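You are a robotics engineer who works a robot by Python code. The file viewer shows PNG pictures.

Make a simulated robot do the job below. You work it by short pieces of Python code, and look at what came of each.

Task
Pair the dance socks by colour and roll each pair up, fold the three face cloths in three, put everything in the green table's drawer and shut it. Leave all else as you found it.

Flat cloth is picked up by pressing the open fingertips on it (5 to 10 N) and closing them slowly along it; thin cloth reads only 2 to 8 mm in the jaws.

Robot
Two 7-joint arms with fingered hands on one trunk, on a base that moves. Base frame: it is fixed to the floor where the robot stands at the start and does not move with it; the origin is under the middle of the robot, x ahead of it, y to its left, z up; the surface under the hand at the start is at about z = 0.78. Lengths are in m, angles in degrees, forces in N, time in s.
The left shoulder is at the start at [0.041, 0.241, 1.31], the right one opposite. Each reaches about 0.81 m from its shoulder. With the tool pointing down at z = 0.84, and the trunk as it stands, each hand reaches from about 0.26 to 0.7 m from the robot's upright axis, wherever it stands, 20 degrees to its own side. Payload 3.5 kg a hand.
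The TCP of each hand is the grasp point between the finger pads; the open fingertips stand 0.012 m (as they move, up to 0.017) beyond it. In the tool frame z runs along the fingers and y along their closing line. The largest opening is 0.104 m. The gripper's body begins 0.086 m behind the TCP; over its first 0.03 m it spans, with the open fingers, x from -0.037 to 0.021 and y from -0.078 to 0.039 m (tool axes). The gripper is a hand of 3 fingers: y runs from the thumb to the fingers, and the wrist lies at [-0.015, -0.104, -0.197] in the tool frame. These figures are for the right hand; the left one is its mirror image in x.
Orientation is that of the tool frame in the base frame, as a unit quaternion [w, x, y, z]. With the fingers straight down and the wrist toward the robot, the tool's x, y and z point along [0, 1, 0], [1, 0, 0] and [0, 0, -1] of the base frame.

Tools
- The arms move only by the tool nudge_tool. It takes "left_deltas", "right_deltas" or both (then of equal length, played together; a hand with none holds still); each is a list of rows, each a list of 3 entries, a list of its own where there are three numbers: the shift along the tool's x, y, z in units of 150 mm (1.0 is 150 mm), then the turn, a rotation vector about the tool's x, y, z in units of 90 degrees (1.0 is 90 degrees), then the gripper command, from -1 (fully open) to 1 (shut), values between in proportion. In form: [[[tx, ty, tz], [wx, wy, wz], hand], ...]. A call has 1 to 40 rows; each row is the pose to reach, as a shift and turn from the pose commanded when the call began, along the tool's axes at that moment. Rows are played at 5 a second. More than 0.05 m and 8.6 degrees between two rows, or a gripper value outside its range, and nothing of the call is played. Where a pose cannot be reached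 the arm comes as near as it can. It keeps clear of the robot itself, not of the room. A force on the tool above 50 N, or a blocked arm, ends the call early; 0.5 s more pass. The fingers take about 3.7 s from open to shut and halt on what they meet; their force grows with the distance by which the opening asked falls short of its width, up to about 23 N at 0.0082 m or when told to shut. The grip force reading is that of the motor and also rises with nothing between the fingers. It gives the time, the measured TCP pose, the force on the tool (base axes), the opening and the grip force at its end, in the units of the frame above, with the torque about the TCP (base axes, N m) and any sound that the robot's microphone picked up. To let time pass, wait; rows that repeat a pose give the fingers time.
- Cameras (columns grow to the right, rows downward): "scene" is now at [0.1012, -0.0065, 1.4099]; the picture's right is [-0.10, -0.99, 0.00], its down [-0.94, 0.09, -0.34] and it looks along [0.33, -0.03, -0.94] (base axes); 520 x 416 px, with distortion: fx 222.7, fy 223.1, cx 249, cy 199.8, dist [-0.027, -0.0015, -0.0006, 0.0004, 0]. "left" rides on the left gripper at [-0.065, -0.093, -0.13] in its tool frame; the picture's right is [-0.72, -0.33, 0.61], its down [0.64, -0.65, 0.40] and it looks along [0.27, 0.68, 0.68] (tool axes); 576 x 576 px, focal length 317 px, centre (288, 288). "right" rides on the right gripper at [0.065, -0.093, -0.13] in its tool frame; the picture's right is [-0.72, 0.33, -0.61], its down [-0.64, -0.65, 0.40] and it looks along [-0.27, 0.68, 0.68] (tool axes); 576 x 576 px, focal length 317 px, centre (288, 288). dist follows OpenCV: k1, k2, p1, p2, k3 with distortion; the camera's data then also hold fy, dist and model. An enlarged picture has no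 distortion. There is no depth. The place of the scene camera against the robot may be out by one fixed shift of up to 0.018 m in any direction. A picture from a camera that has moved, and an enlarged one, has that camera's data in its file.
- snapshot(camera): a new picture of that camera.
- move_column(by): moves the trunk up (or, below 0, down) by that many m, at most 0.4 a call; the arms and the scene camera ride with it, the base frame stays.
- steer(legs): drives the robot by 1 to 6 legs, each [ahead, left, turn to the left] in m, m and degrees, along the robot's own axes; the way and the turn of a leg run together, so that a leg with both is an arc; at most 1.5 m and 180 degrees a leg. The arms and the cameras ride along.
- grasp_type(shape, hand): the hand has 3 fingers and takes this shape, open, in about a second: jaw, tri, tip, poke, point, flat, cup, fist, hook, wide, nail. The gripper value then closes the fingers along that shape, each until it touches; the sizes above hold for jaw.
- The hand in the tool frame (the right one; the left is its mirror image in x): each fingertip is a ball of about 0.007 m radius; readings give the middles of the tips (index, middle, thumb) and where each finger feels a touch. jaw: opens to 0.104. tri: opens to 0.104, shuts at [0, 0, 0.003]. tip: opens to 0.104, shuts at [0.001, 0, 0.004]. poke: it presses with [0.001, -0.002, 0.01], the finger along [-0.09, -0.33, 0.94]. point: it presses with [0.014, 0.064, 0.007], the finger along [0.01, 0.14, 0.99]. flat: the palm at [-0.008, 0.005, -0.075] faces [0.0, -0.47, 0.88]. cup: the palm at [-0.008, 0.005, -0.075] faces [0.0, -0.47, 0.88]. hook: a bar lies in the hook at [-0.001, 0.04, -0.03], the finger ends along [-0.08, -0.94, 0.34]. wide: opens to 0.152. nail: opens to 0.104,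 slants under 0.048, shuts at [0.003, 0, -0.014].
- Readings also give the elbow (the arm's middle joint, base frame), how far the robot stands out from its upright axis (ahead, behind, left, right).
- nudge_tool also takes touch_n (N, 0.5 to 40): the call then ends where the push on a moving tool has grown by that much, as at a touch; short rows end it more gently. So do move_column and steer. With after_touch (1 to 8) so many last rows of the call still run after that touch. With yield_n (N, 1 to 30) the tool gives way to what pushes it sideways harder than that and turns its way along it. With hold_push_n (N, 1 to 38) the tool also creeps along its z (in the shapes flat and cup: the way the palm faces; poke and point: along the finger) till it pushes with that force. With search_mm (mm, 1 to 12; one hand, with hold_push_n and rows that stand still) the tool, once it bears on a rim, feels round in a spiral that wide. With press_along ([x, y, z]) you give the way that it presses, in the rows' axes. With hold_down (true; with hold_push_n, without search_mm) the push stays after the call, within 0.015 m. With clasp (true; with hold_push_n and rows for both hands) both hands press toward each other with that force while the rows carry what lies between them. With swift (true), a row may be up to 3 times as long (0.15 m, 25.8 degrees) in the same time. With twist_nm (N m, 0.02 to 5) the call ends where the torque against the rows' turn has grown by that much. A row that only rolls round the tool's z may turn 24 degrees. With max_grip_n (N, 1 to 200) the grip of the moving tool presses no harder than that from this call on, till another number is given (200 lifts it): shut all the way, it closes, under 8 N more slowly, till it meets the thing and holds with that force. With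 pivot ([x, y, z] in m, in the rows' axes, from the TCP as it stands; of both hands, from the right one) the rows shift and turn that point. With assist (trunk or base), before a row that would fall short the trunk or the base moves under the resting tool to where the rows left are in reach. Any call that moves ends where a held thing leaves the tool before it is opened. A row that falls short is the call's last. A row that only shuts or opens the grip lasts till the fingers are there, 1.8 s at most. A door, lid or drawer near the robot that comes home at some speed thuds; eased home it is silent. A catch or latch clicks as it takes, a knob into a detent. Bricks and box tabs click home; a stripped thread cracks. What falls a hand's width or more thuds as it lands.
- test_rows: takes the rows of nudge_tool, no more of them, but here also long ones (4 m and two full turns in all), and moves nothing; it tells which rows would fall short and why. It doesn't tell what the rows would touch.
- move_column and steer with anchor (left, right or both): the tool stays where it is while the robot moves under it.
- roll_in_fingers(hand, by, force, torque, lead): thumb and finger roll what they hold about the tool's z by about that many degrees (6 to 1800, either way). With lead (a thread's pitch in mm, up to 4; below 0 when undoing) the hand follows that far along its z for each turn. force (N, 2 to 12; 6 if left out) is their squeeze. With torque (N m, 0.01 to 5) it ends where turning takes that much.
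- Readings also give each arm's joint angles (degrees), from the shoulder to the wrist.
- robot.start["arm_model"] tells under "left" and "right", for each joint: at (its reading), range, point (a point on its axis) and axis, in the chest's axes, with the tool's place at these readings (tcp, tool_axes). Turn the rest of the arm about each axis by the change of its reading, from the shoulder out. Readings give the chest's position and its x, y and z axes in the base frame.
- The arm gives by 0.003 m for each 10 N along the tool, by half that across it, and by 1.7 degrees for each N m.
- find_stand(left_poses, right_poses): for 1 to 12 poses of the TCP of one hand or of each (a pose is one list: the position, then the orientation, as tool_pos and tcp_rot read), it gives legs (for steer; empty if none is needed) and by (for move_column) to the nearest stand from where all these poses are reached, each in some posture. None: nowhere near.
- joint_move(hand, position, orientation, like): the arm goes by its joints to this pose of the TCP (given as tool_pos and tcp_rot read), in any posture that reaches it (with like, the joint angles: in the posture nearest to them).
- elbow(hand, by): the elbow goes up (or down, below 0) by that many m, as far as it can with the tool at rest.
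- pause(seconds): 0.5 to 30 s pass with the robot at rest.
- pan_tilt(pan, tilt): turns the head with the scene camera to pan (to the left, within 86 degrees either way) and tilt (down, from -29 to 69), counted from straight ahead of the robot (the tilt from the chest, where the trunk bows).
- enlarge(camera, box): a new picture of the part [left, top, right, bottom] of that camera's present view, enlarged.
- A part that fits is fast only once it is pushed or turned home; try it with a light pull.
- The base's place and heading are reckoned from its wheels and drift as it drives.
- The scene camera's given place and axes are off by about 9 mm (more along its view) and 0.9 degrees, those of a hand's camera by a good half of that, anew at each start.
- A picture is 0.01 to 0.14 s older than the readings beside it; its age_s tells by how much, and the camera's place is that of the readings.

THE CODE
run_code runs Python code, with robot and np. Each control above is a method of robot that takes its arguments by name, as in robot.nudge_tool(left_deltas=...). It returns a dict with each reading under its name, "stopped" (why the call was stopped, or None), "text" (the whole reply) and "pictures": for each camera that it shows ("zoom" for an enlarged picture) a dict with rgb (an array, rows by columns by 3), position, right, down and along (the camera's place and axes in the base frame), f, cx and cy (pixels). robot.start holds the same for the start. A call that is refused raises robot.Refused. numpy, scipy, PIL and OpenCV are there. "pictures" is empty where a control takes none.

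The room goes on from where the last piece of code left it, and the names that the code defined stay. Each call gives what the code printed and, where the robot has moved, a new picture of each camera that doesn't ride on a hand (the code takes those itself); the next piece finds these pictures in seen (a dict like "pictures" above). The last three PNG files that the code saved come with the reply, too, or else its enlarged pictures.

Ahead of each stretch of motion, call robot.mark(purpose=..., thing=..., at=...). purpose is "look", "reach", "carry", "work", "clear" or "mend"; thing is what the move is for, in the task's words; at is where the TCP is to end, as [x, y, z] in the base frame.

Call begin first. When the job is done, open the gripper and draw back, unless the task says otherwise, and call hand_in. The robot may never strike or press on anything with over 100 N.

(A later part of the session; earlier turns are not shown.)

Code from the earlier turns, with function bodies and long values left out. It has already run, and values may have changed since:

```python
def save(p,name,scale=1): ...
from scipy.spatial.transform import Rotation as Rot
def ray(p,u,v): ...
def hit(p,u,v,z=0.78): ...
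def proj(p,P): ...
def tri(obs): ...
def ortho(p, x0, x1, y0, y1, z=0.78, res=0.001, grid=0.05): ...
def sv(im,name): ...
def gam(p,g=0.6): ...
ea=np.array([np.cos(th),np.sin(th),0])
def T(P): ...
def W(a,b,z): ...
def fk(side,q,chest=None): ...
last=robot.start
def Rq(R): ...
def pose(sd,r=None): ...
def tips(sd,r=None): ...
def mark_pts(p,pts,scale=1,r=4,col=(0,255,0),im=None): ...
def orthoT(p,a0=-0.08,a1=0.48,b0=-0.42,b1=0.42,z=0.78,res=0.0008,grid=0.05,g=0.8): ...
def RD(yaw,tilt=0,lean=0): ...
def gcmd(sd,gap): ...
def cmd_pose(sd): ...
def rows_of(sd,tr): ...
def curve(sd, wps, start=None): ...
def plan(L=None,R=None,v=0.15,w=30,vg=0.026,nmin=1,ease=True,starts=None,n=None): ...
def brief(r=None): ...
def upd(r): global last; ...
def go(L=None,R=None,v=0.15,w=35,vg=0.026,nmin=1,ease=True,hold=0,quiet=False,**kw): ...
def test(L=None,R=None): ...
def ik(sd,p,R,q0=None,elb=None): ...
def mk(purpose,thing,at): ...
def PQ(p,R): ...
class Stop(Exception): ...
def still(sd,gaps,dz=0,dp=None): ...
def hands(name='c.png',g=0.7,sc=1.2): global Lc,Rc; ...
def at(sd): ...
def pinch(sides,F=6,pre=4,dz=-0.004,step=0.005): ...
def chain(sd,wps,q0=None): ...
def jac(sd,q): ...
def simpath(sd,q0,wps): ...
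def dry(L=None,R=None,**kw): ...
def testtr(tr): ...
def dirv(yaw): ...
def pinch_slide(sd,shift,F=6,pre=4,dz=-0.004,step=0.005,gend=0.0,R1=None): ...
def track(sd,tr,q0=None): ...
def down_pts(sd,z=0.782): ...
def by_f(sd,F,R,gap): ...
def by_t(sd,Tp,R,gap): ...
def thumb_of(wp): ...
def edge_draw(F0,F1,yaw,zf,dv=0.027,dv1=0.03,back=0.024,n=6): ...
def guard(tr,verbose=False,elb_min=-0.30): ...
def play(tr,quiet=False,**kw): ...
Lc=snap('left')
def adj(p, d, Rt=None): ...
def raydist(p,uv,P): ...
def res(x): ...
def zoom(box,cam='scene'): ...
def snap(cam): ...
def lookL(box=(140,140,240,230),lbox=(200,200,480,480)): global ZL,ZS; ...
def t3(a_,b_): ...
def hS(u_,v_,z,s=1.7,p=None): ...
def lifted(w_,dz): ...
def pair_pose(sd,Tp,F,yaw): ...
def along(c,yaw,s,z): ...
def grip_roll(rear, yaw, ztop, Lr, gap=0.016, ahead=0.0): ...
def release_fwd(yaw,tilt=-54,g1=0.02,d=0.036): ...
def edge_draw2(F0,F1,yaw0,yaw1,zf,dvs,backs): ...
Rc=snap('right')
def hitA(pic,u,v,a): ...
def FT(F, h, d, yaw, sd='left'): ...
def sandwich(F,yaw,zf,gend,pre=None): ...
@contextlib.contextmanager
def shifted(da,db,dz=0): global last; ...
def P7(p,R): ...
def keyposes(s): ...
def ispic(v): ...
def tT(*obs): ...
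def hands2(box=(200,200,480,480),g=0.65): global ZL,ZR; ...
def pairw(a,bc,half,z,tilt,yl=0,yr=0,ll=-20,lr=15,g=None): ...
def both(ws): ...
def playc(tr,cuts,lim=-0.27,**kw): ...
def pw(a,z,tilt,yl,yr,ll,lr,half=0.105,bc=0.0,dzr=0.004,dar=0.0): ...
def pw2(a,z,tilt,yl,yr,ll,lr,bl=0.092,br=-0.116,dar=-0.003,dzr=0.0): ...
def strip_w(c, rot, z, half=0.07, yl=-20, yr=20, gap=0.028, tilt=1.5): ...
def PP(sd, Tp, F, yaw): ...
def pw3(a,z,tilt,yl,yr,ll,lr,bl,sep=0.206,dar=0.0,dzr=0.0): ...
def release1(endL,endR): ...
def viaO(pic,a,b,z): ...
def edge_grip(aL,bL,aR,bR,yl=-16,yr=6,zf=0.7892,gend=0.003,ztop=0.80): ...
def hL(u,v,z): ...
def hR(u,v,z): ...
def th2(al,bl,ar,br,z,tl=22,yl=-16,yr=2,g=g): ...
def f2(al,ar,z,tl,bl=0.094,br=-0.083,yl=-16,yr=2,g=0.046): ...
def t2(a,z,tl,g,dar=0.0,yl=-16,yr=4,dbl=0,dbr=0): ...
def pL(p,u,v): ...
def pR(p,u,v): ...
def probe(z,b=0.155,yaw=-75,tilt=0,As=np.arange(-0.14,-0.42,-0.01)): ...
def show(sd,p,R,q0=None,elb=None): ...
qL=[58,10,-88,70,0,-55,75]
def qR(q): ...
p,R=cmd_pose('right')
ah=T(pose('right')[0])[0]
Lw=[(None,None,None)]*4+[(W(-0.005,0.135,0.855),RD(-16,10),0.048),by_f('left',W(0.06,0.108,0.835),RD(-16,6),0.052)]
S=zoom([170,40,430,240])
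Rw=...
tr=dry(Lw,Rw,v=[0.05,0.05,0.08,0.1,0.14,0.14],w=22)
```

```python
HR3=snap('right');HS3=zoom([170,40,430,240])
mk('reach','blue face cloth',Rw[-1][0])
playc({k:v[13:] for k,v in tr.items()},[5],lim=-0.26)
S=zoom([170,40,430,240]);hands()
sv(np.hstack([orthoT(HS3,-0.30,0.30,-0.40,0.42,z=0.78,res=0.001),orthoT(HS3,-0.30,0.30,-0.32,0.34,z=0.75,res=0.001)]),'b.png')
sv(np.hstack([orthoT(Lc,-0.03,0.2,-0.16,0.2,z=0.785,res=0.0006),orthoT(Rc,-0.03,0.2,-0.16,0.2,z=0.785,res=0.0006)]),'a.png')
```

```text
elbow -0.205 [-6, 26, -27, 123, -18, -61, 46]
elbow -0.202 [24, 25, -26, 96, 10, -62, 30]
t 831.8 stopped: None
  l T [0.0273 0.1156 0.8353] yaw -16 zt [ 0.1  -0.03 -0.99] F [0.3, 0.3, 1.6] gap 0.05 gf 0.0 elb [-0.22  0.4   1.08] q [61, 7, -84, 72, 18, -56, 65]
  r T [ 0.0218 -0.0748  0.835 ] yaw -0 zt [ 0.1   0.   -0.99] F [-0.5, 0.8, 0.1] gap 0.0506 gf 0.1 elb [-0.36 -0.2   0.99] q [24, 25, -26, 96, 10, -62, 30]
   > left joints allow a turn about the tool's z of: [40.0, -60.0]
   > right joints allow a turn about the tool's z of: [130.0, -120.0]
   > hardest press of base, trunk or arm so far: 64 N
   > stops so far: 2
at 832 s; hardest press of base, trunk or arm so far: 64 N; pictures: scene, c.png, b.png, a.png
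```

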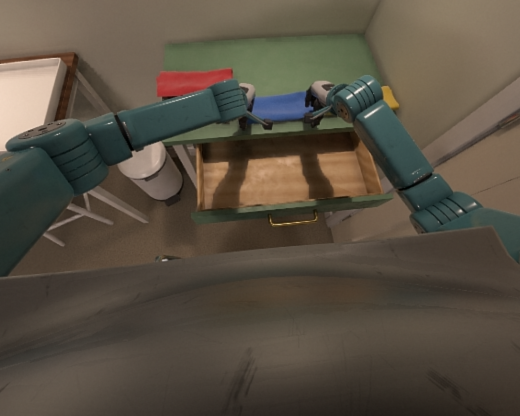

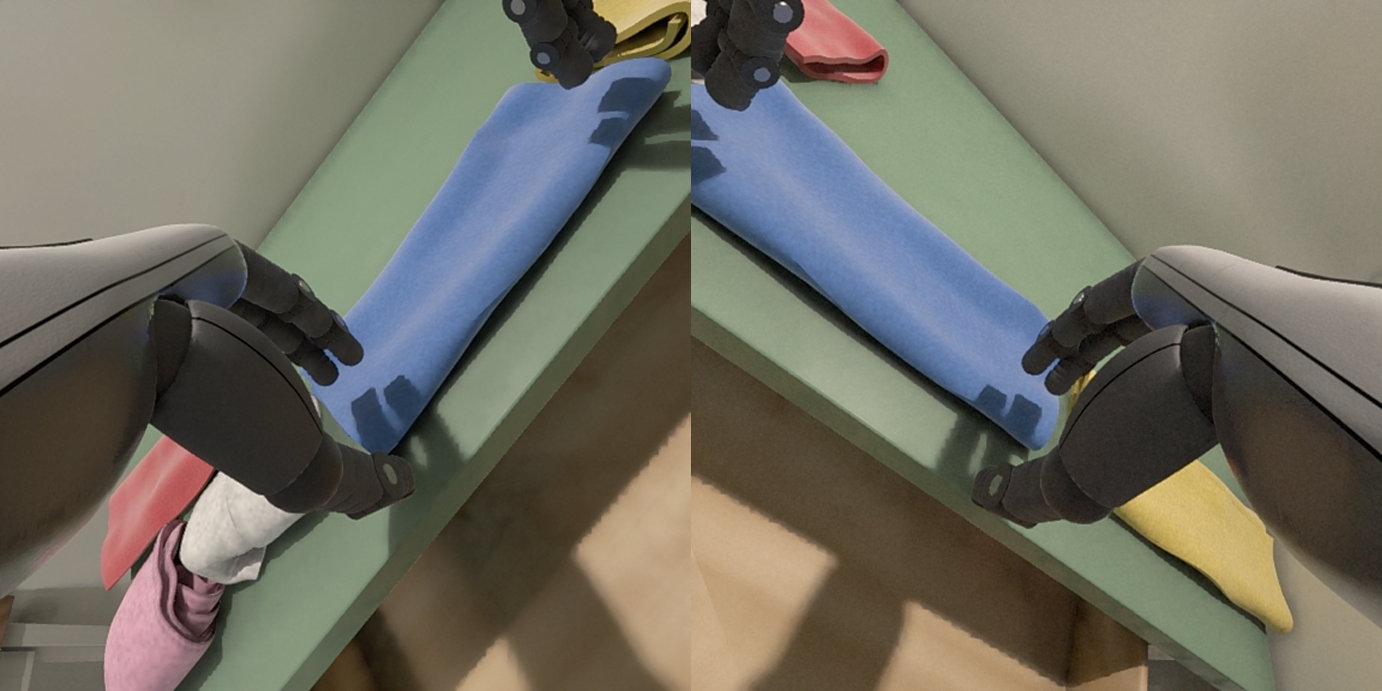

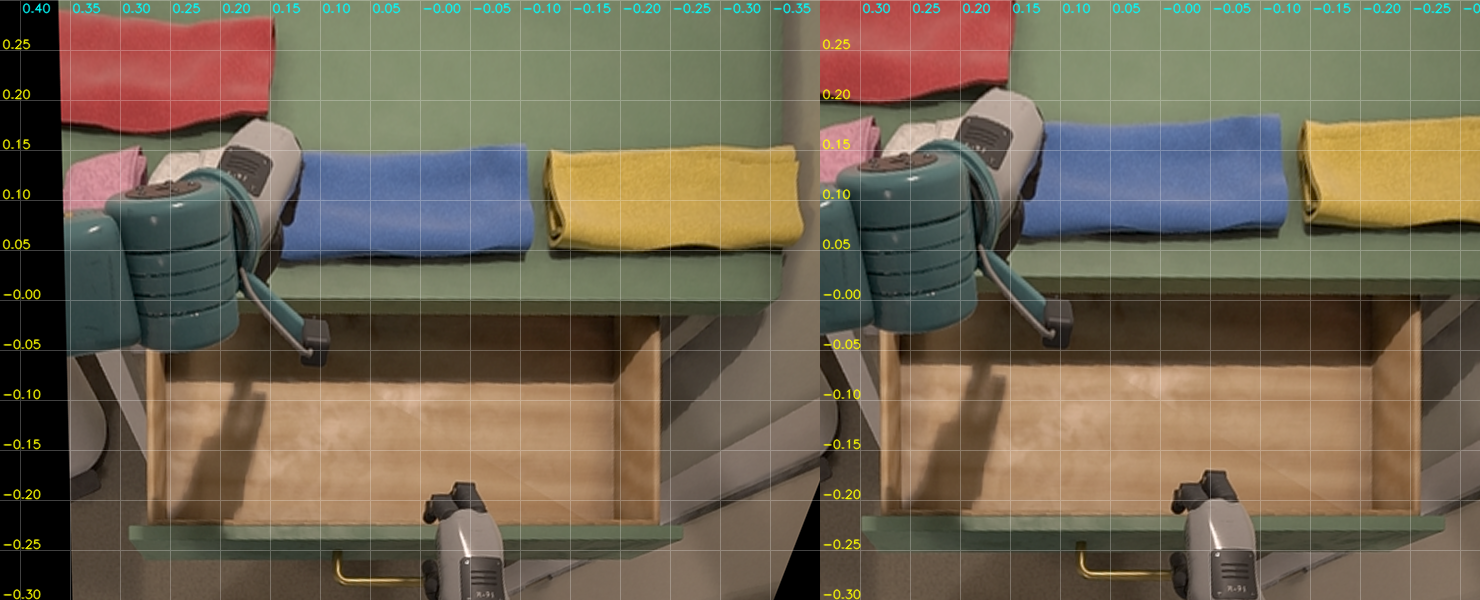

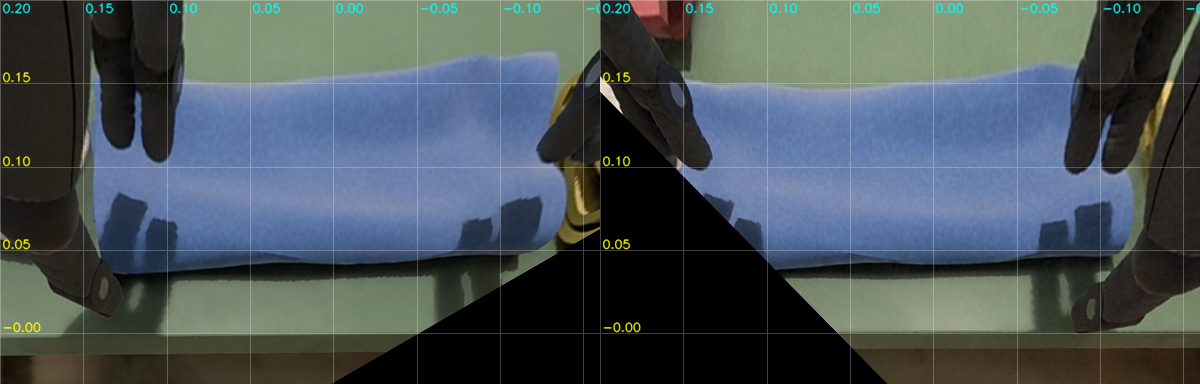

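```python
def strip_grip(aL,bL,aR,bR,yl=-16,yr=2,zf=0.7965,gend=0.012):
    eg=edge_grip(aL,bL,aR,bR,yl,yr,zf,gend)
    out={}
    for sd,a_,b_,y in (('left',aL,bL,yl),('right',aR,bR,yr)):
        w=[by_f(sd,W(a_,b_,zf+0.016),RD(y,5),0.052),by_f(sd,W(a_,b_,zf),RD(y,4),0.052),by_f(sd,W(0.046+(a_-aL)*0.6,b_,zf),RD(y,6),0.053),FT(W(0.022+(a_-aL)*0.3,b_,zf),0.064,0.030,y,sd),FT(W(0.005,b_,zf),0.054,0.040,y,sd)]
        out[sd]=w+eg[sd][4:]
    return out
sg=strip_grip(0.071,0.105,0.078,-0.075)
tr=dry(sg['left'][:5],sg['right'][:5],v=[0.07,0.035,0.05,0.05,0.045],w=25)
print(len(tr['right']),[ (round(x[0][5]),x[1][1].round(2)) for x in track('right',tr['right'])])
mk('reach','blue face cloth',sg['right'][-1][0])
playc(tr,[9],lim=-0.27)
hands()
```

```text
left n 15 elbow b 0.38..0.42 zmin 1.00 wrist amax -0.07 bmin 0.16 zmin 0.88 cam zmin 0.829 err 0.000 qmin [ 40   1 -90  58 -47 -55  62] qmax [ 61  10 -85  75  20 -49 106]
right n 15 elbow b -0.20..-0.13 zmin 0.95 wrist amax -0.07 bmin -0.10 zmin 0.88 cam zmin 0.829 err 0.000 qmin [ -4   9 -28  82 -32 -61  26] qmax [28 25 -7 95 13 -9 41]
15 [(-61, np.float64(-0.2)), (-58, np.float64(-0.19)), (-57, np.float64(-0.19)), (-56, np.float64(-0.19)), (-55, np.float64(-0.19)), (-55, np.float64(-0.19)), (-55, np.float64(-0.19)), (-55, np.float64(-0.2)), (-50, np.float64(-0.2)), (-44, np.float64(-0.2)), (-38, np.float64(-0.19)), (-31, np.float64(-0.18)), (-23, np.float64(-0.17)), (-14, np.float64(-0.14)), (-9, np.float64(-0.13))]
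elbow -0.205 [18, 26, -27, 93, 6, -51, 32]
elbow -0.13 [-4, 9, -8, 91, -33, -9, 42]
t 835.8 stopped: None
  l T [-0.0238  0.1108  0.7805] yaw -16 zt [ 0.57 -0.17 -0.8 ] F [1.1, 0.7, 0.7] gap 0.0523 gf 0.2 elb [-0.3   0.42  1.  ] q [41, 9, -91, 73, -46, -55, 106]
  r T [-0.0238 -0.0737  0.7787] yaw 2 zt [ 0.6   0.02 -0.8 ] F [0.5, 1.5, -0.9] gap 0.0514 gf 0.0 elb [-0.49 -0.13  0.95] q [-4, 9, -8, 91, -33, -9, 42]
   > left joints allow a turn about the tool's z of: [320.0, -50.0]
   > right joints allow a turn about the tool's z of: [10.0, -300.0]
   > hardest press of base, trunk or arm so far: 64 N
   > stops so far: 2
at 836 s; hardest press of base, trunk or arm so far: 64 N; pictures: scene, c.png
```

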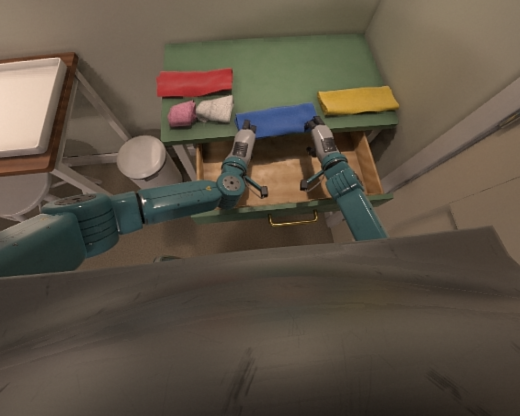

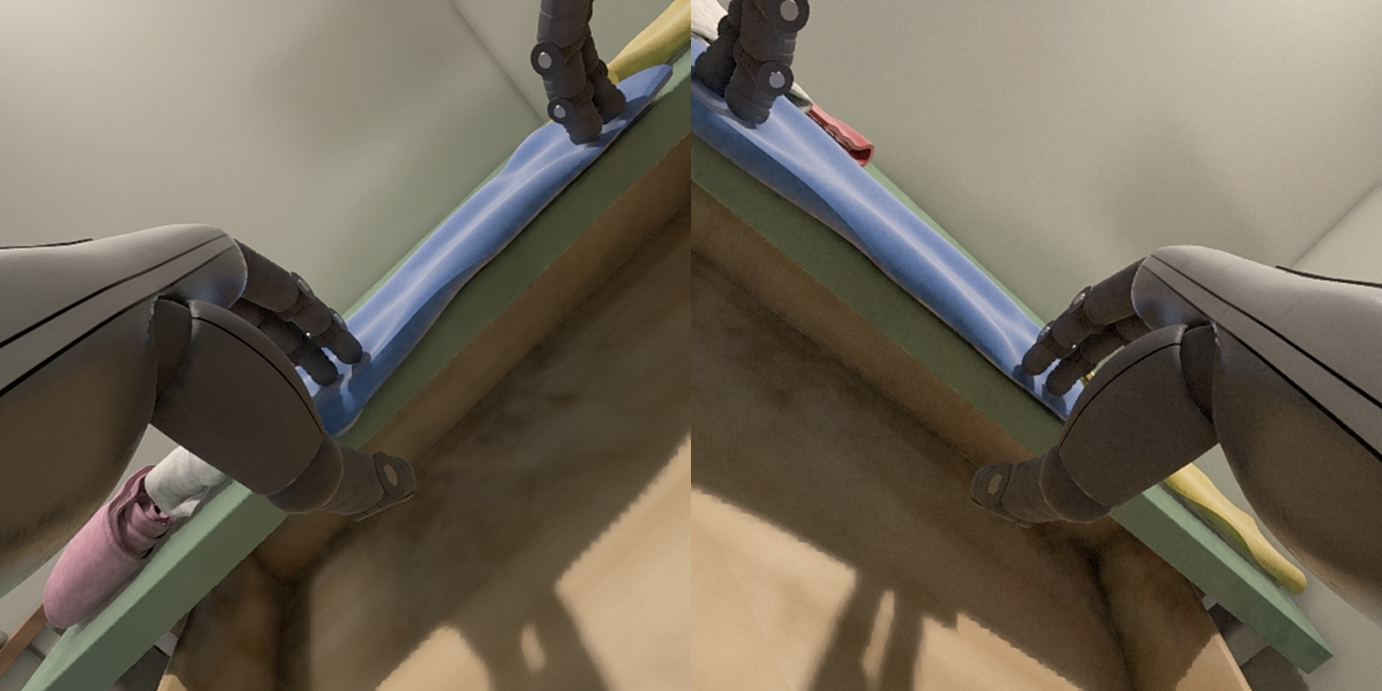

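```python
S=zoom([200,70,380,190]);sv(orthoT(S,-0.08,0.16,-0.18,0.20,z=0.785,res=0.0004),'b.png')
print([T(t).round(4) for s in('left','right') for t in tips(s)])
for z in (0.665,0.672,0.68): print(z,hL(281,582,z),hR(1095,560,z),hL(275,680,z),hR(1115,660,z))
hands2((200,200,480,480))
```

```text
[array([0.0019, 0.0976, 0.7968]), array([0.0067, 0.1136, 0.7972]), array([-0.0489,  0.1177,  0.7581]), array([ 0.0043, -0.0658,  0.7955]), array([ 0.005 , -0.0836,  0.7951]), array([-0.0481, -0.0744,  0.7567])]
0.665 [0.133 0.285 0.665] [ 0.122 -0.279  0.665] [0.04  0.281 0.665] [ 0.024 -0.268  0.665]
0.672 [0.119 0.276 0.672] [ 0.109 -0.268  0.672] [0.03  0.273 0.672] [ 0.015 -0.257  0.672]
0.68 [0.103 0.267 0.68 ] [ 0.094 -0.255  0.68 ] [0.019 0.264 0.68 ] [ 0.005 -0.245  0.68 ]
at 836 s; hardest press of base, trunk or arm so far: 64 N; pictures: b.png, c.png
```

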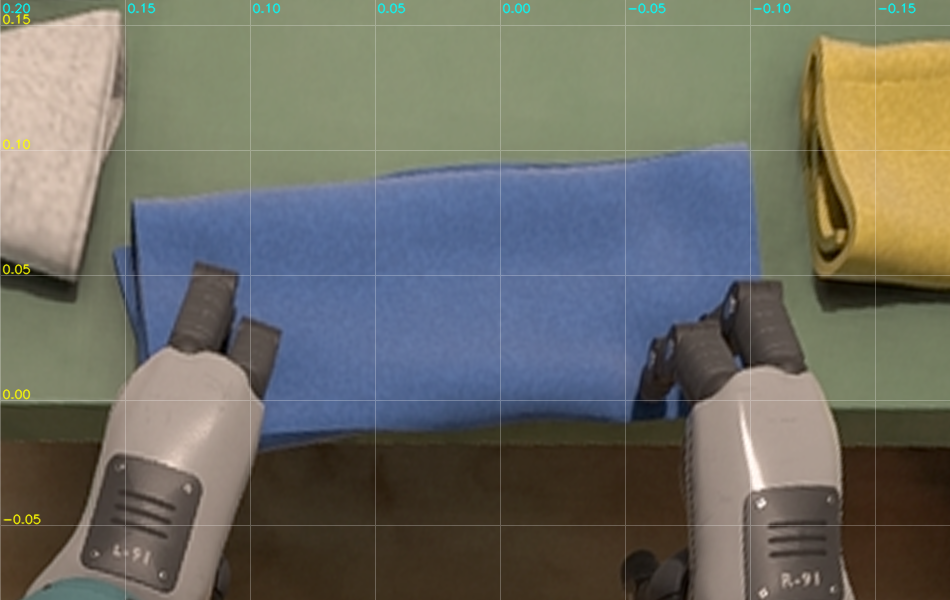

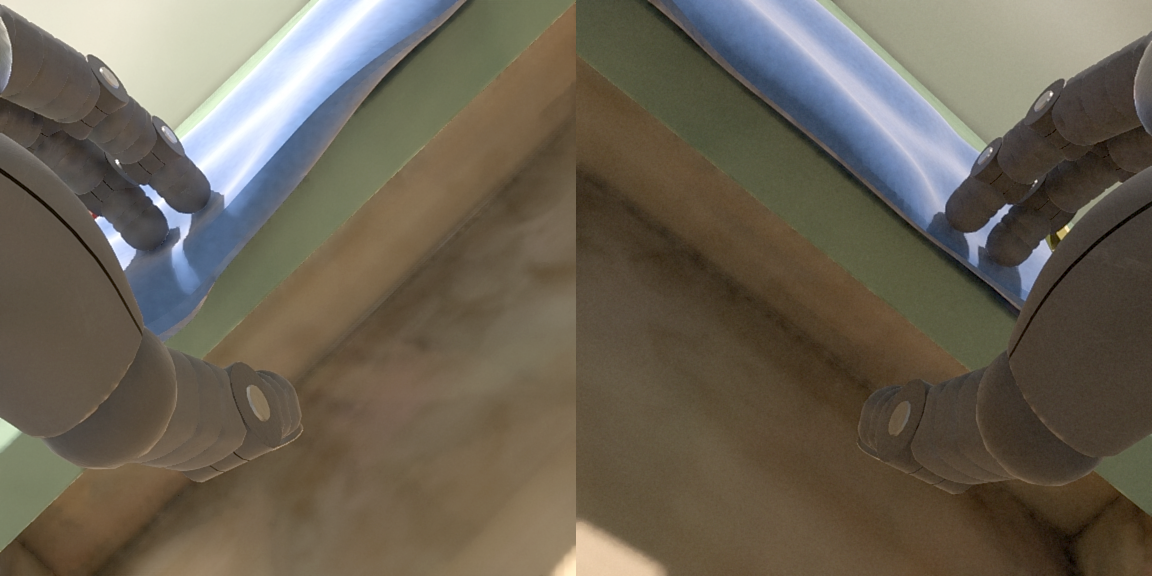

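```python
zl,zr=0.7945,0.7925
egl=edge_grip(0.014,0.106,0.026,-0.075,-16,2,zl,0.012)['left'];egr=edge_grip(0.014,0.106,0.026,-0.075,-16,2,zr,0.012)['right']
Lw=[FT(W(0.007,0.106,0.808),0.056,0.038,-16,'left'),FT(W(0.015,0.106,0.806),0.058,0.036,-16,'left'),FT(W(0.014,0.106,zl),0.058,0.036,-16,'left'),FT(W(0.005,0.106,zl),0.054,0.040,-16,'left')]+egl[4:]
Rw=[FT(W(0.008,-0.075,0.808),0.056,0.038,2,'right'),FT(W(0.027,-0.075,0.808),0.058,0.036,2,'right'),FT(W(0.026,-0.075,zr),0.058,0.036,2,'right'),FT(W(0.005,-0.075,zr),0.054,0.040,2,'right')]+egr[4:]
tr=dry(Lw[:4],Rw[:4],v=[0.06,0.07,0.035,0.035],w=25)
mk('mend','blue face cloth',Rw[-1][0])
play(tr)
S=zoom([200,70,380,190]);sv(orthoT(S,-0.08,0.16,-0.18,0.20,z=0.785,res=0.0004),'b.png');hands2((200,200,480,480))
```

```text
left n 9 elbow b 0.42..0.42 zmin 1.00 wrist amax -0.20 bmin 0.18 zmin 0.87 cam zmin 0.827 err 0.000 qmin [ 41   9 -91  72 -47 -55  98] qmax [ 43  11 -89  77 -36 -53 106]
right n 9 elbow b -0.16..-0.13 zmin 0.95 wrist amax -0.20 bmin -0.10 zmin 0.87 cam zmin 0.825 err 0.000 qmin [ -4   9 -15  90 -34 -21  42] qmax [  1  17  -7  95 -24  -8  43]
t 838.1 stopped: None
  l T [-0.0223  0.112   0.7782] yaw -16 zt [ 0.58 -0.16 -0.8 ] F [1.3, 0.6, 2.2] gap 0.0527 gf 0.1 elb [-0.3   0.41  1.  ] q [40, 9, -90, 71, -48, -54, 106]
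  r T [-0.0244 -0.0738  0.7766] yaw 2 zt [ 0.6   0.02 -0.8 ] F [0.9, 1.1, 1.2] gap 0.0525 gf 0.1 elb [-0.49 -0.12  0.95] q [-4, 8, -6, 90, -34, -8, 42]
   > left joints allow a turn about the tool's z of: [320.0, -50.0]
   > right joints allow a turn about the tool's z of: [10.0, -300.0]
   > hardest press of base, trunk or arm so far: 64 N
   > stops so far: 2
at 838 s; hardest press of base, trunk or arm so far: 64 N; pictures: scene, b.png, c.png
```

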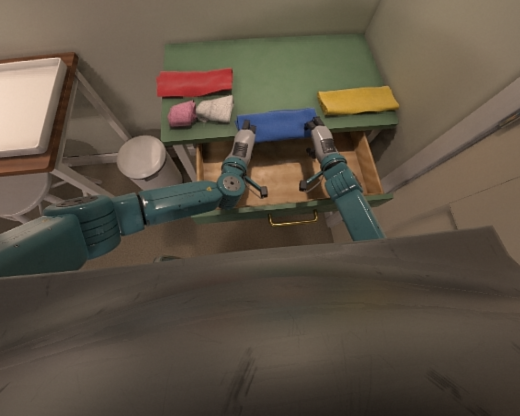

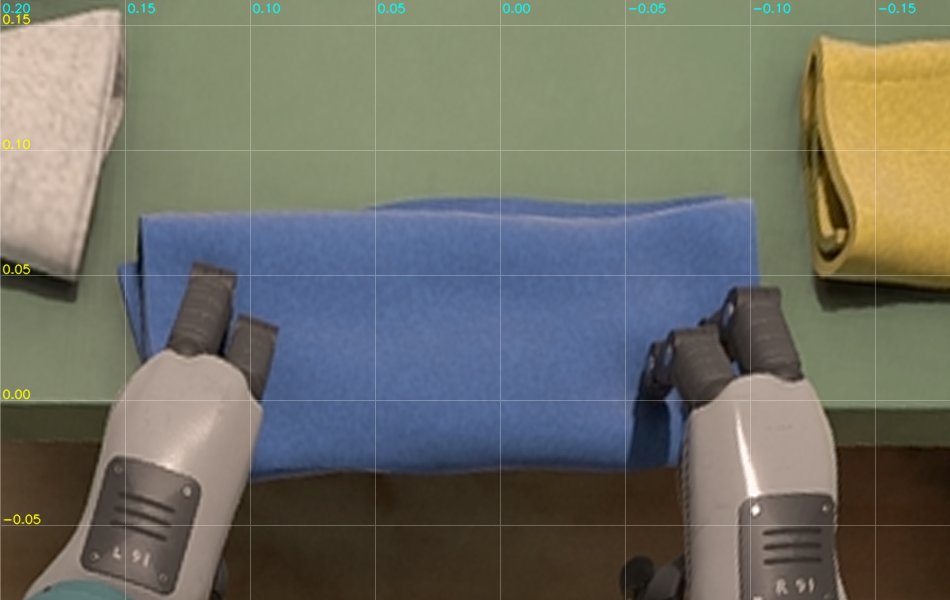

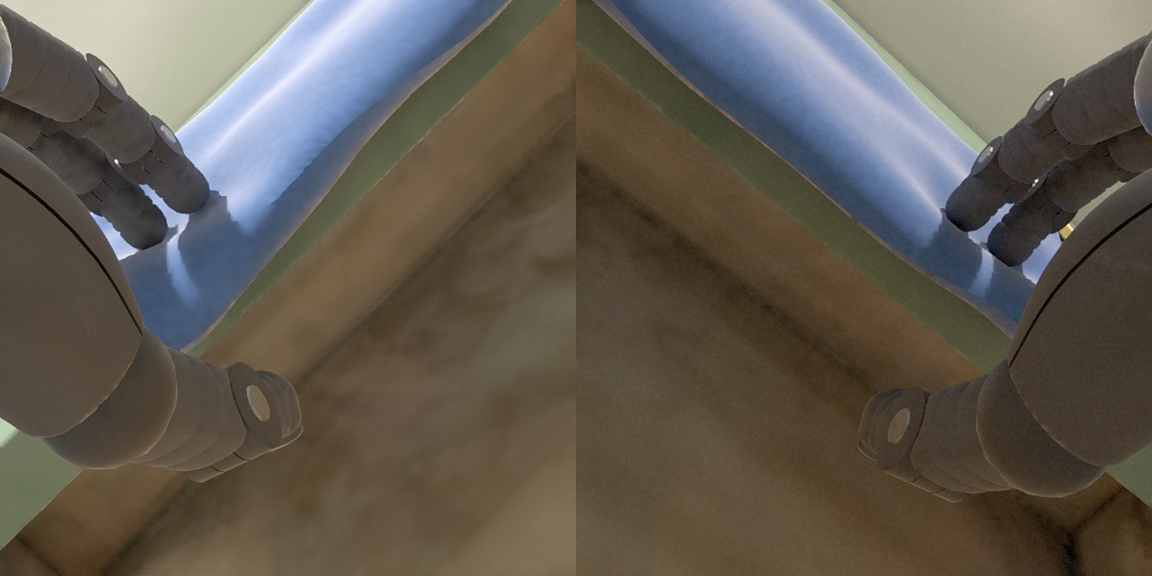

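```python
tr=dry(Lw[4:],Rw[4:],v=0.05,w=25)
for sd in tr: tr[sd]+=[tr[sd][-1]]*2
mk('reach','blue face cloth',Rw[-1][0])
playc(tr,[5],lim=-0.27,max_grip_n=14)
hands2((200,200,480,480))
```

```text
left n 12 elbow b 0.40..0.41 zmin 1.00 wrist amax -0.21 bmin 0.18 zmin 0.84 cam zmin 0.805 err 0.000 qmin [ 39   6 -93  63 -63 -57 107] qmax [ 40   9 -90  70 -49 -54 120]
right n 12 elbow b -0.12..-0.09 zmin 0.95 wrist amax -0.22 bmin -0.10 zmin 0.85 cam zmin 0.810 err 0.000 qmin [ -4   0  -6  85 -38  -6  38] qmax [ -4   7   2  90 -35   6  42]
elbow -0.088 [-4, 0, 2, 85, -38, 5, 38]
elbow -0.099 [-4, 3, -1, 88, -37, 1, 40]
t 842.2 stopped: None
  l T [-0.013   0.1073  0.7886] yaw -16 zt [ 0.69 -0.2  -0.69] F [0.2, 0.7, 0.7] gap 0.012 gf 13.9 elb [-0.31  0.4   1.  ] q [39, 7, -91, 65, -62, -56, 118]
  r T [-0.0137 -0.0731  0.7877] yaw 2 zt [ 0.67  0.02 -0.74] F [-0.3, 1.2, 0.6] gap 0.0 gf 13.9 elb [-0.49 -0.1   0.95] q [-4, 3, -1, 88, -37, 1, 40]
   > left_mean force: [0.36, 1.12, 0.28]
   > right_mean force: [-0.49, 1.85, 1.6]
   > left joints allow a turn about the tool's z of: [310.0, -50.0]
   > right joints allow a turn about the tool's z of: [0.0, -300.0]
   > hardest press of base, trunk or arm so far: 64 N
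   > stops so far: 2
at 842 s; hardest press of base, trunk or arm so far: 64 N; pictures: scene, c.png
```

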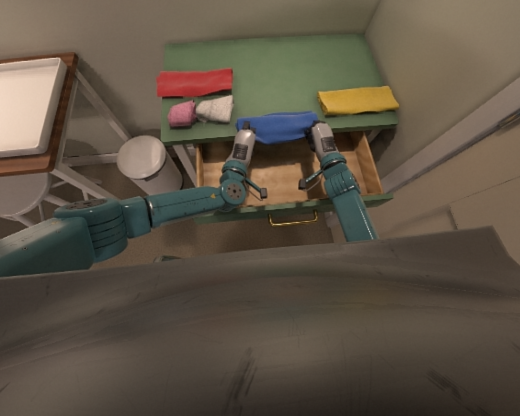

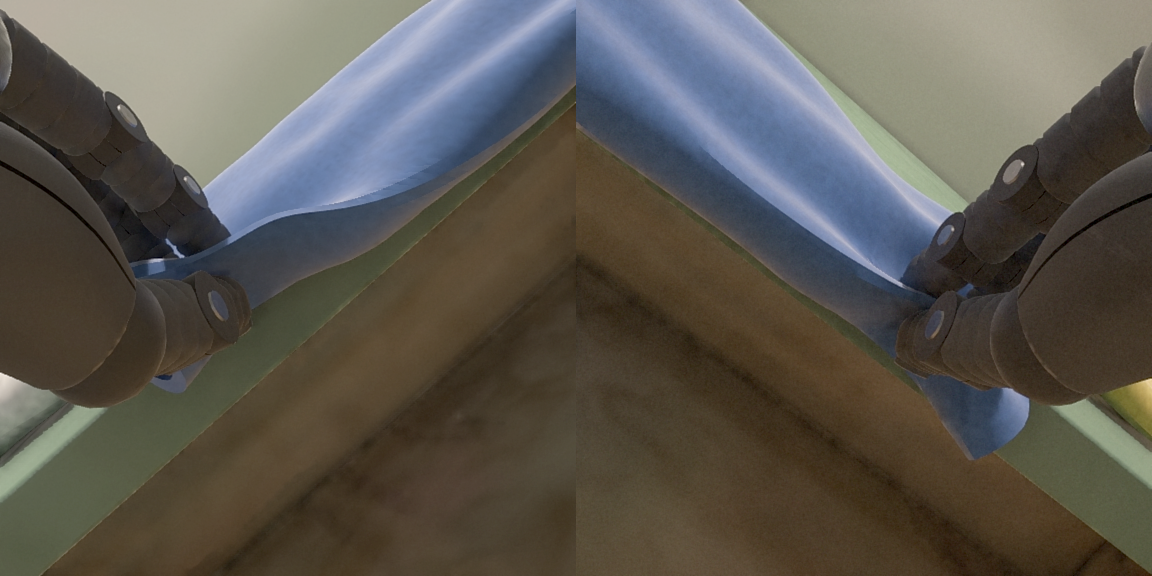

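```python
def cw(a,z,tl,bl=0.1075,sep=0.181,yl=-16,yr=2,dt=0,g=None): return (W(a,bl,z),RD(yl,tl),g),(W(a,bl-sep,z),RD(yr,tl+dt),g)
Lw,Rw=both([cw(-0.016,0.803,45,dt=-3),cw(-0.032,0.816,44,dt=-2)])
tr=dry(Lw,Rw,v=0.05,w=20)
mk('carry','blue face cloth',W(-0.033,-0.073,0.695))
play(tr)
S=zoom([200,70,380,190]);sv(orthoT(S,-0.08,0.16,-0.18,0.20,z=0.785,res=0.0004),'b.png');hands()
```

```text
left n 5 elbow b 0.41..0.43 zmin 1.00 wrist amax -0.21 bmin 0.18 zmin 0.86 cam zmin 0.817 err 0.000 qmin [ 39   7 -91  67 -61 -59 107] qmax [ 39  11 -90  78 -55 -56 116]
right n 5 elbow b -0.12..-0.10 zmin 0.95 wrist amax -0.22 bmin -0.10 zmin 0.87 cam zmin 0.826 err 0.000 qmin [ -8   4  -5  89 -37  -6  40] qmax [ -4   7  -2  98 -35   0  41]
t 843.9 stopped: None
  l T [-0.0312  0.1073  0.8157] yaw -16 zt [ 0.67 -0.19 -0.72] F [1.2, 0.7, -0.7] gap 0.0099 gf 14.1 elb [-0.3   0.42  1.  ] q [39, 11, -91, 78, -54, -60, 107]
  r T [-0.031  -0.0737  0.8159] yaw 2 zt [ 0.67  0.02 -0.74] F [0.4, 1.2, -1.1] gap 0.0 gf 14.7 elb [-0.51 -0.12  0.95] q [-8, 8, -5, 98, -34, -7, 41]
   > left joints allow a turn about the tool's z of: [320.0, -60.0]
   > right joints allow a turn about the tool's z of: [10.0, -130.0]
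   > hardest press of base, trunk or arm so far: 64 N
   > stops so far: 2
at 844 s; hardest press of base, trunk or arm so far: 64 N; pictures: scene, b.png, c.png
```

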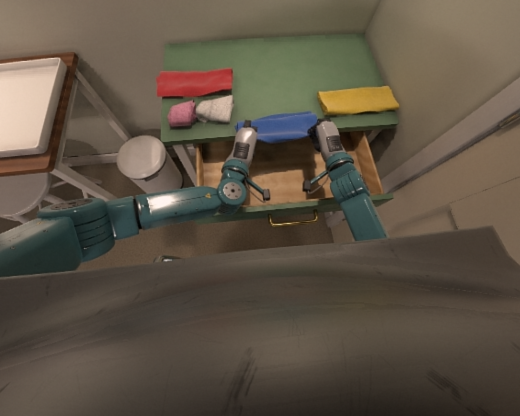

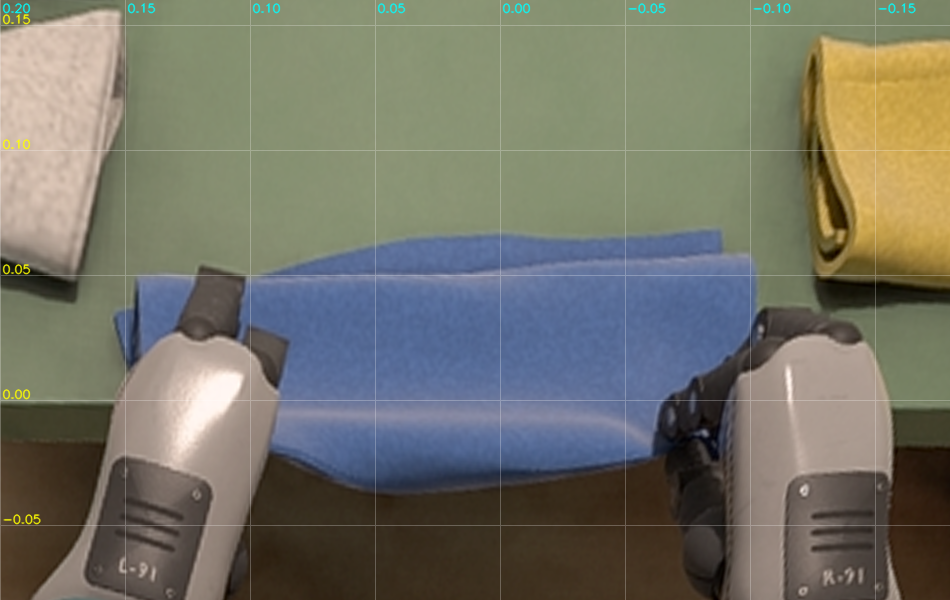

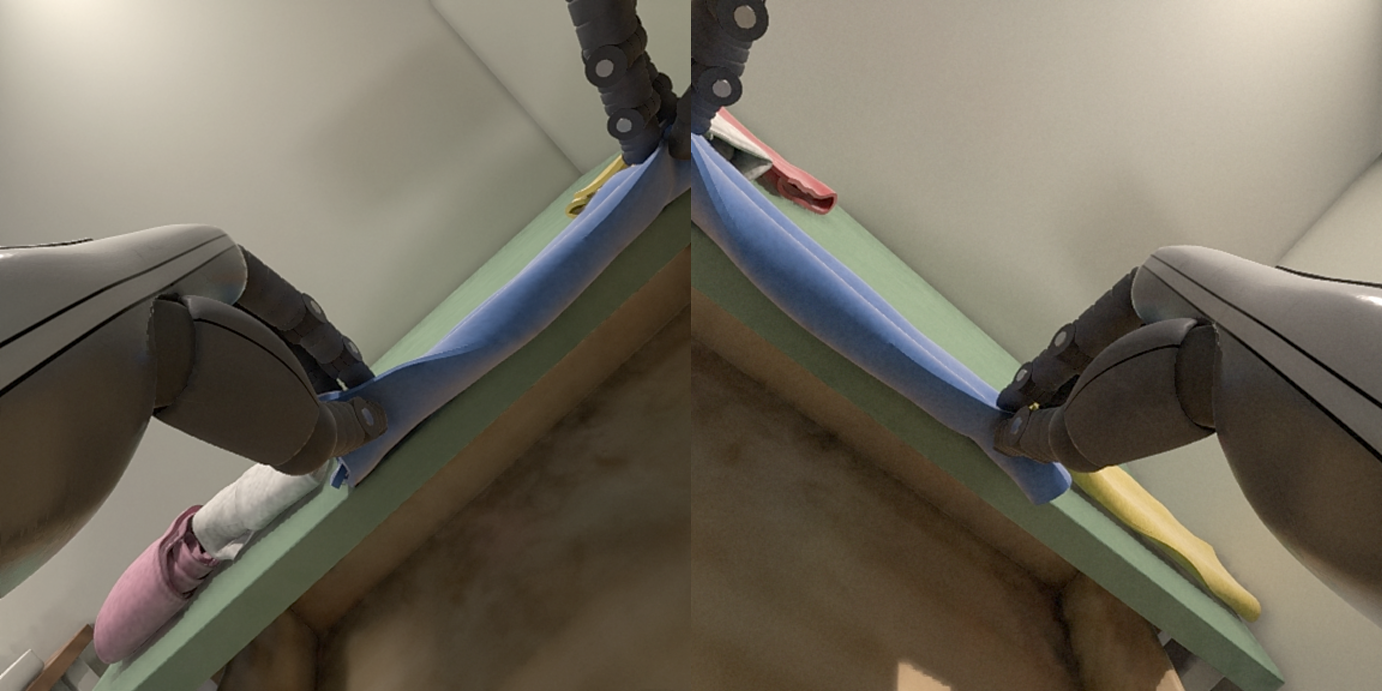

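```python
Lw,Rw=both([cw(-0.050,0.838,40,dt=-1),cw(-0.068,0.832,35),cw(-0.070,0.80,30),cw(-0.060,0.768,26)])
tr=dry(Lw,Rw,v=0.07,w=18)
print([ (round(x[0][5]),x[1][1].round(2)) for x in track('right',tr['right'])])
playc(tr,[5],lim=-0.26)
S=zoom([200,90,380,210]);save(gam(S,0.7),'b.png',1.8);hands()
```

```text
left n 10 elbow b 0.42..0.44 zmin 1.00 wrist amax -0.23 bmin 0.17 zmin 0.90 cam zmin 0.844 err 0.000 qmin [ 39  10 -90  80 -52 -65  91] qmax [ 40  15 -89  93 -32 -57 104]
right n 10 elbow b -0.17..-0.13 zmin 0.95 wrist amax -0.24 bmin -0.10 zmin 0.90 cam zmin 0.844 err 0.000 qmin [-13  10 -16 100 -33 -25  41] qmax [ -6  18  -6 111 -22 -10  42]
[(-10, np.float64(-0.13)), (-15, np.float64(-0.15)), (-18, np.float64(-0.16)), (-21, np.float64(-0.17)), (-24, np.float64(-0.17)), (-24, np.float64(-0.17)), (-25, np.float64(-0.17)), (-25, np.float64(-0.17)), (-25, np.float64(-0.17)), (-25, np.float64(-0.17))]
elbow -0.18 [-12, 19, -13, 111, -28, -24, 44]
elbow -0.178 [-6, 19, -17, 100, -23, -26, 44]
t 847.0 stopped: None
  l T [-0.06    0.1075  0.7674] yaw -16 zt [ 0.42 -0.12 -0.9 ] F [0.0, 0.1, 0.2] gap 0.0084 gf 14.4 elb [-0.3   0.42  1.  ] q [39, 10, -89, 80, -32, -58, 92]
  r T [-0.0598 -0.0737  0.7675] yaw 2 zt [ 0.44  0.01 -0.9 ] F [-0.3, 1.4, 0.0] gap 0.0 gf 13.7 elb [-0.5  -0.18  0.96] q [-6, 19, -17, 100, -23, -26, 44]
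   > left joints allow a turn about the tool's z of: [170.0, -50.0]
   > right joints allow a turn about the tool's z of: [20.0, -310.0]
   > hardest press of base, trunk or arm so far: 64 N
   > stops so far: 2
at 847 s; hardest press of base, trunk or arm so far: 64 N; pictures: scene, b.png, c.png
```

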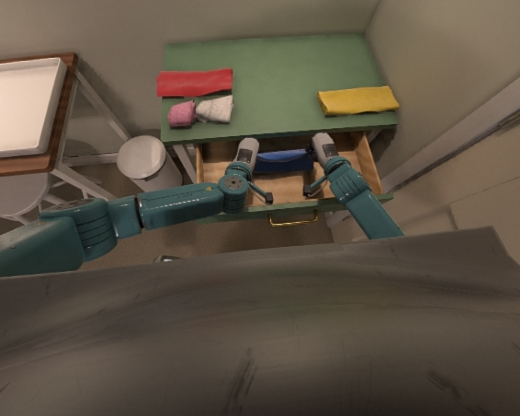

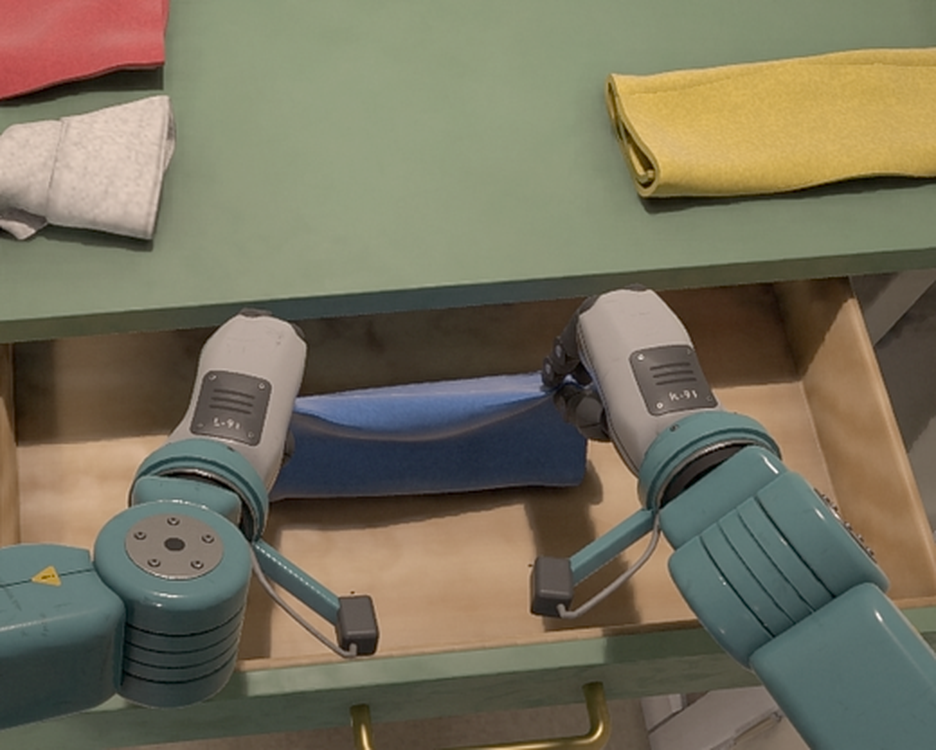

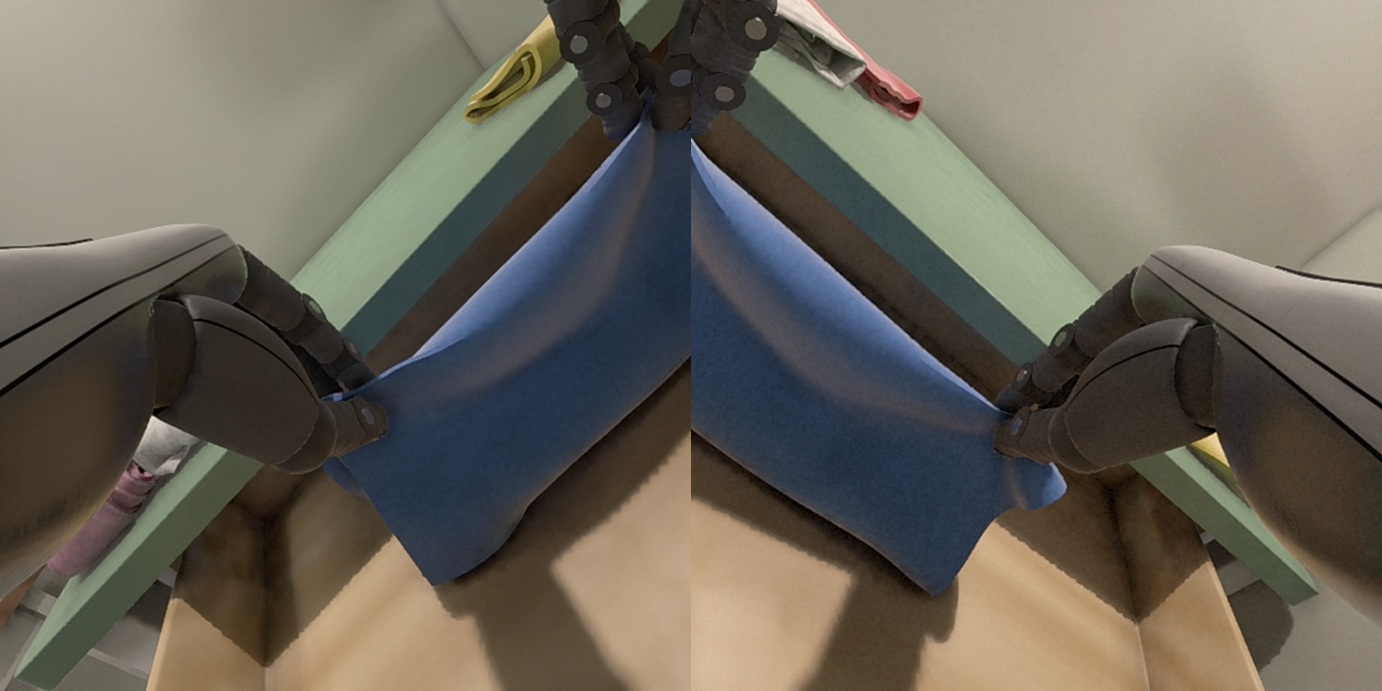

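```python
tT(pR(Rc,935,596),(S,585/1.8,485/1.8))
print(hitA(Lc,432/1.2,583/1.2,-0.06),hitA(Lc,432/1.2,583/1.2,-0.07),hL(432,583,0.677),hL(600,440,0.677),hR(800,508,0.677),hR(935,596,0.677))
Z1=zoom((300,330,520,550),'left');Z2=zoom((56,330,276,550),'right')
sv(np.hstack([np.asarray(gam(z,0.55)['rgb']) for z in (Z1,Z2)]),'c.png')
```

```text
[-0.0934 -0.0922  0.6883] [0.0008 0.0008]
[-0.06        0.15266838  0.66396063] [-0.07        0.14850535  0.67550691] [-0.071  0.148  0.677] [-0.083  0.043  0.677] [-0.085 -0.024  0.677] [-0.086 -0.099  0.677]
at 847 s; hardest press of base, trunk or arm so far: 64 N; pictures: c.png
```

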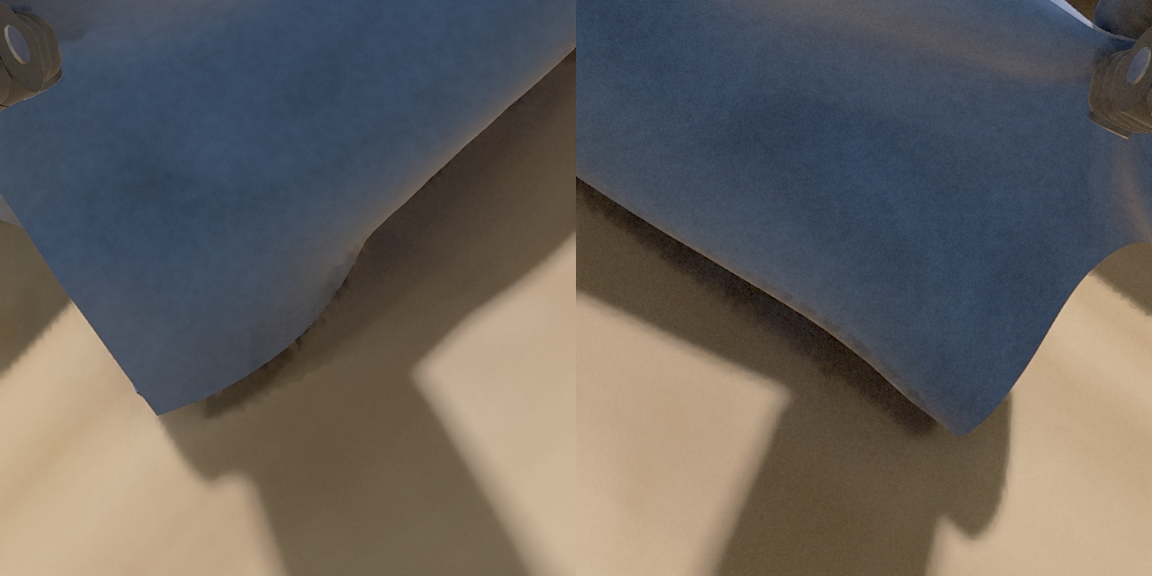

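```python
Lw,Rw=both([cw(-0.052,0.785,29),cw(-0.030,0.786,32),cw(-0.036,0.772,30),cw(-0.062,0.760,25),cw(-0.088,0.742,19)])
tr=dry(Lw,Rw,v=0.055,w=18)
play(tr)
S=zoom([200,90,380,210]);save(gam(S,0.7),'b.png',1.8);hands()
```

```text
left n 12 elbow b 0.42..0.43 zmin 0.99 wrist amax -0.21 bmin 0.17 zmin 0.89 cam zmin 0.835 err 0.000 qmin [ 38   9 -89  76 -38 -58  89] qmax [ 41  11 -88  82 -25 -54  97]
right n 12 elbow b -0.19..-0.16 zmin 0.96 wrist amax -0.22 bmin -0.10 zmin 0.89 cam zmin 0.835 err 0.000 qmin [ -7  16 -20  95 -27 -31  42] qmax [ -3  22 -15 101 -18 -20  44]
t 850.2 stopped: None
  l T [-0.0885  0.1078  0.7425] yaw -16 zt [ 0.31 -0.1  -0.95] F [0.7, 0.3, 0.0] gap 0.008 gf 13.7 elb [-0.31  0.42  1.  ] q [38, 10, -90, 80, -25, -58, 89]
  r T [-0.0875 -0.0732  0.7429] yaw 2 zt [ 0.32  0.01 -0.95] F [0.6, 0.9, -0.3] gap 0.0 gf 14.3 elb [-0.5  -0.19  0.97] q [-7, 22, -19, 100, -18, -31, 42]
   > left joints allow a turn about the tool's z of: [160.0, -50.0]
   > right joints allow a turn about the tool's z of: [30.0, -310.0]
   > hardest press of base, trunk or arm so far: 64 N
   > stops so far: 2
at 850 s; hardest press of base, trunk or arm so far: 64 N; pictures: scene, b.png, c.png
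```

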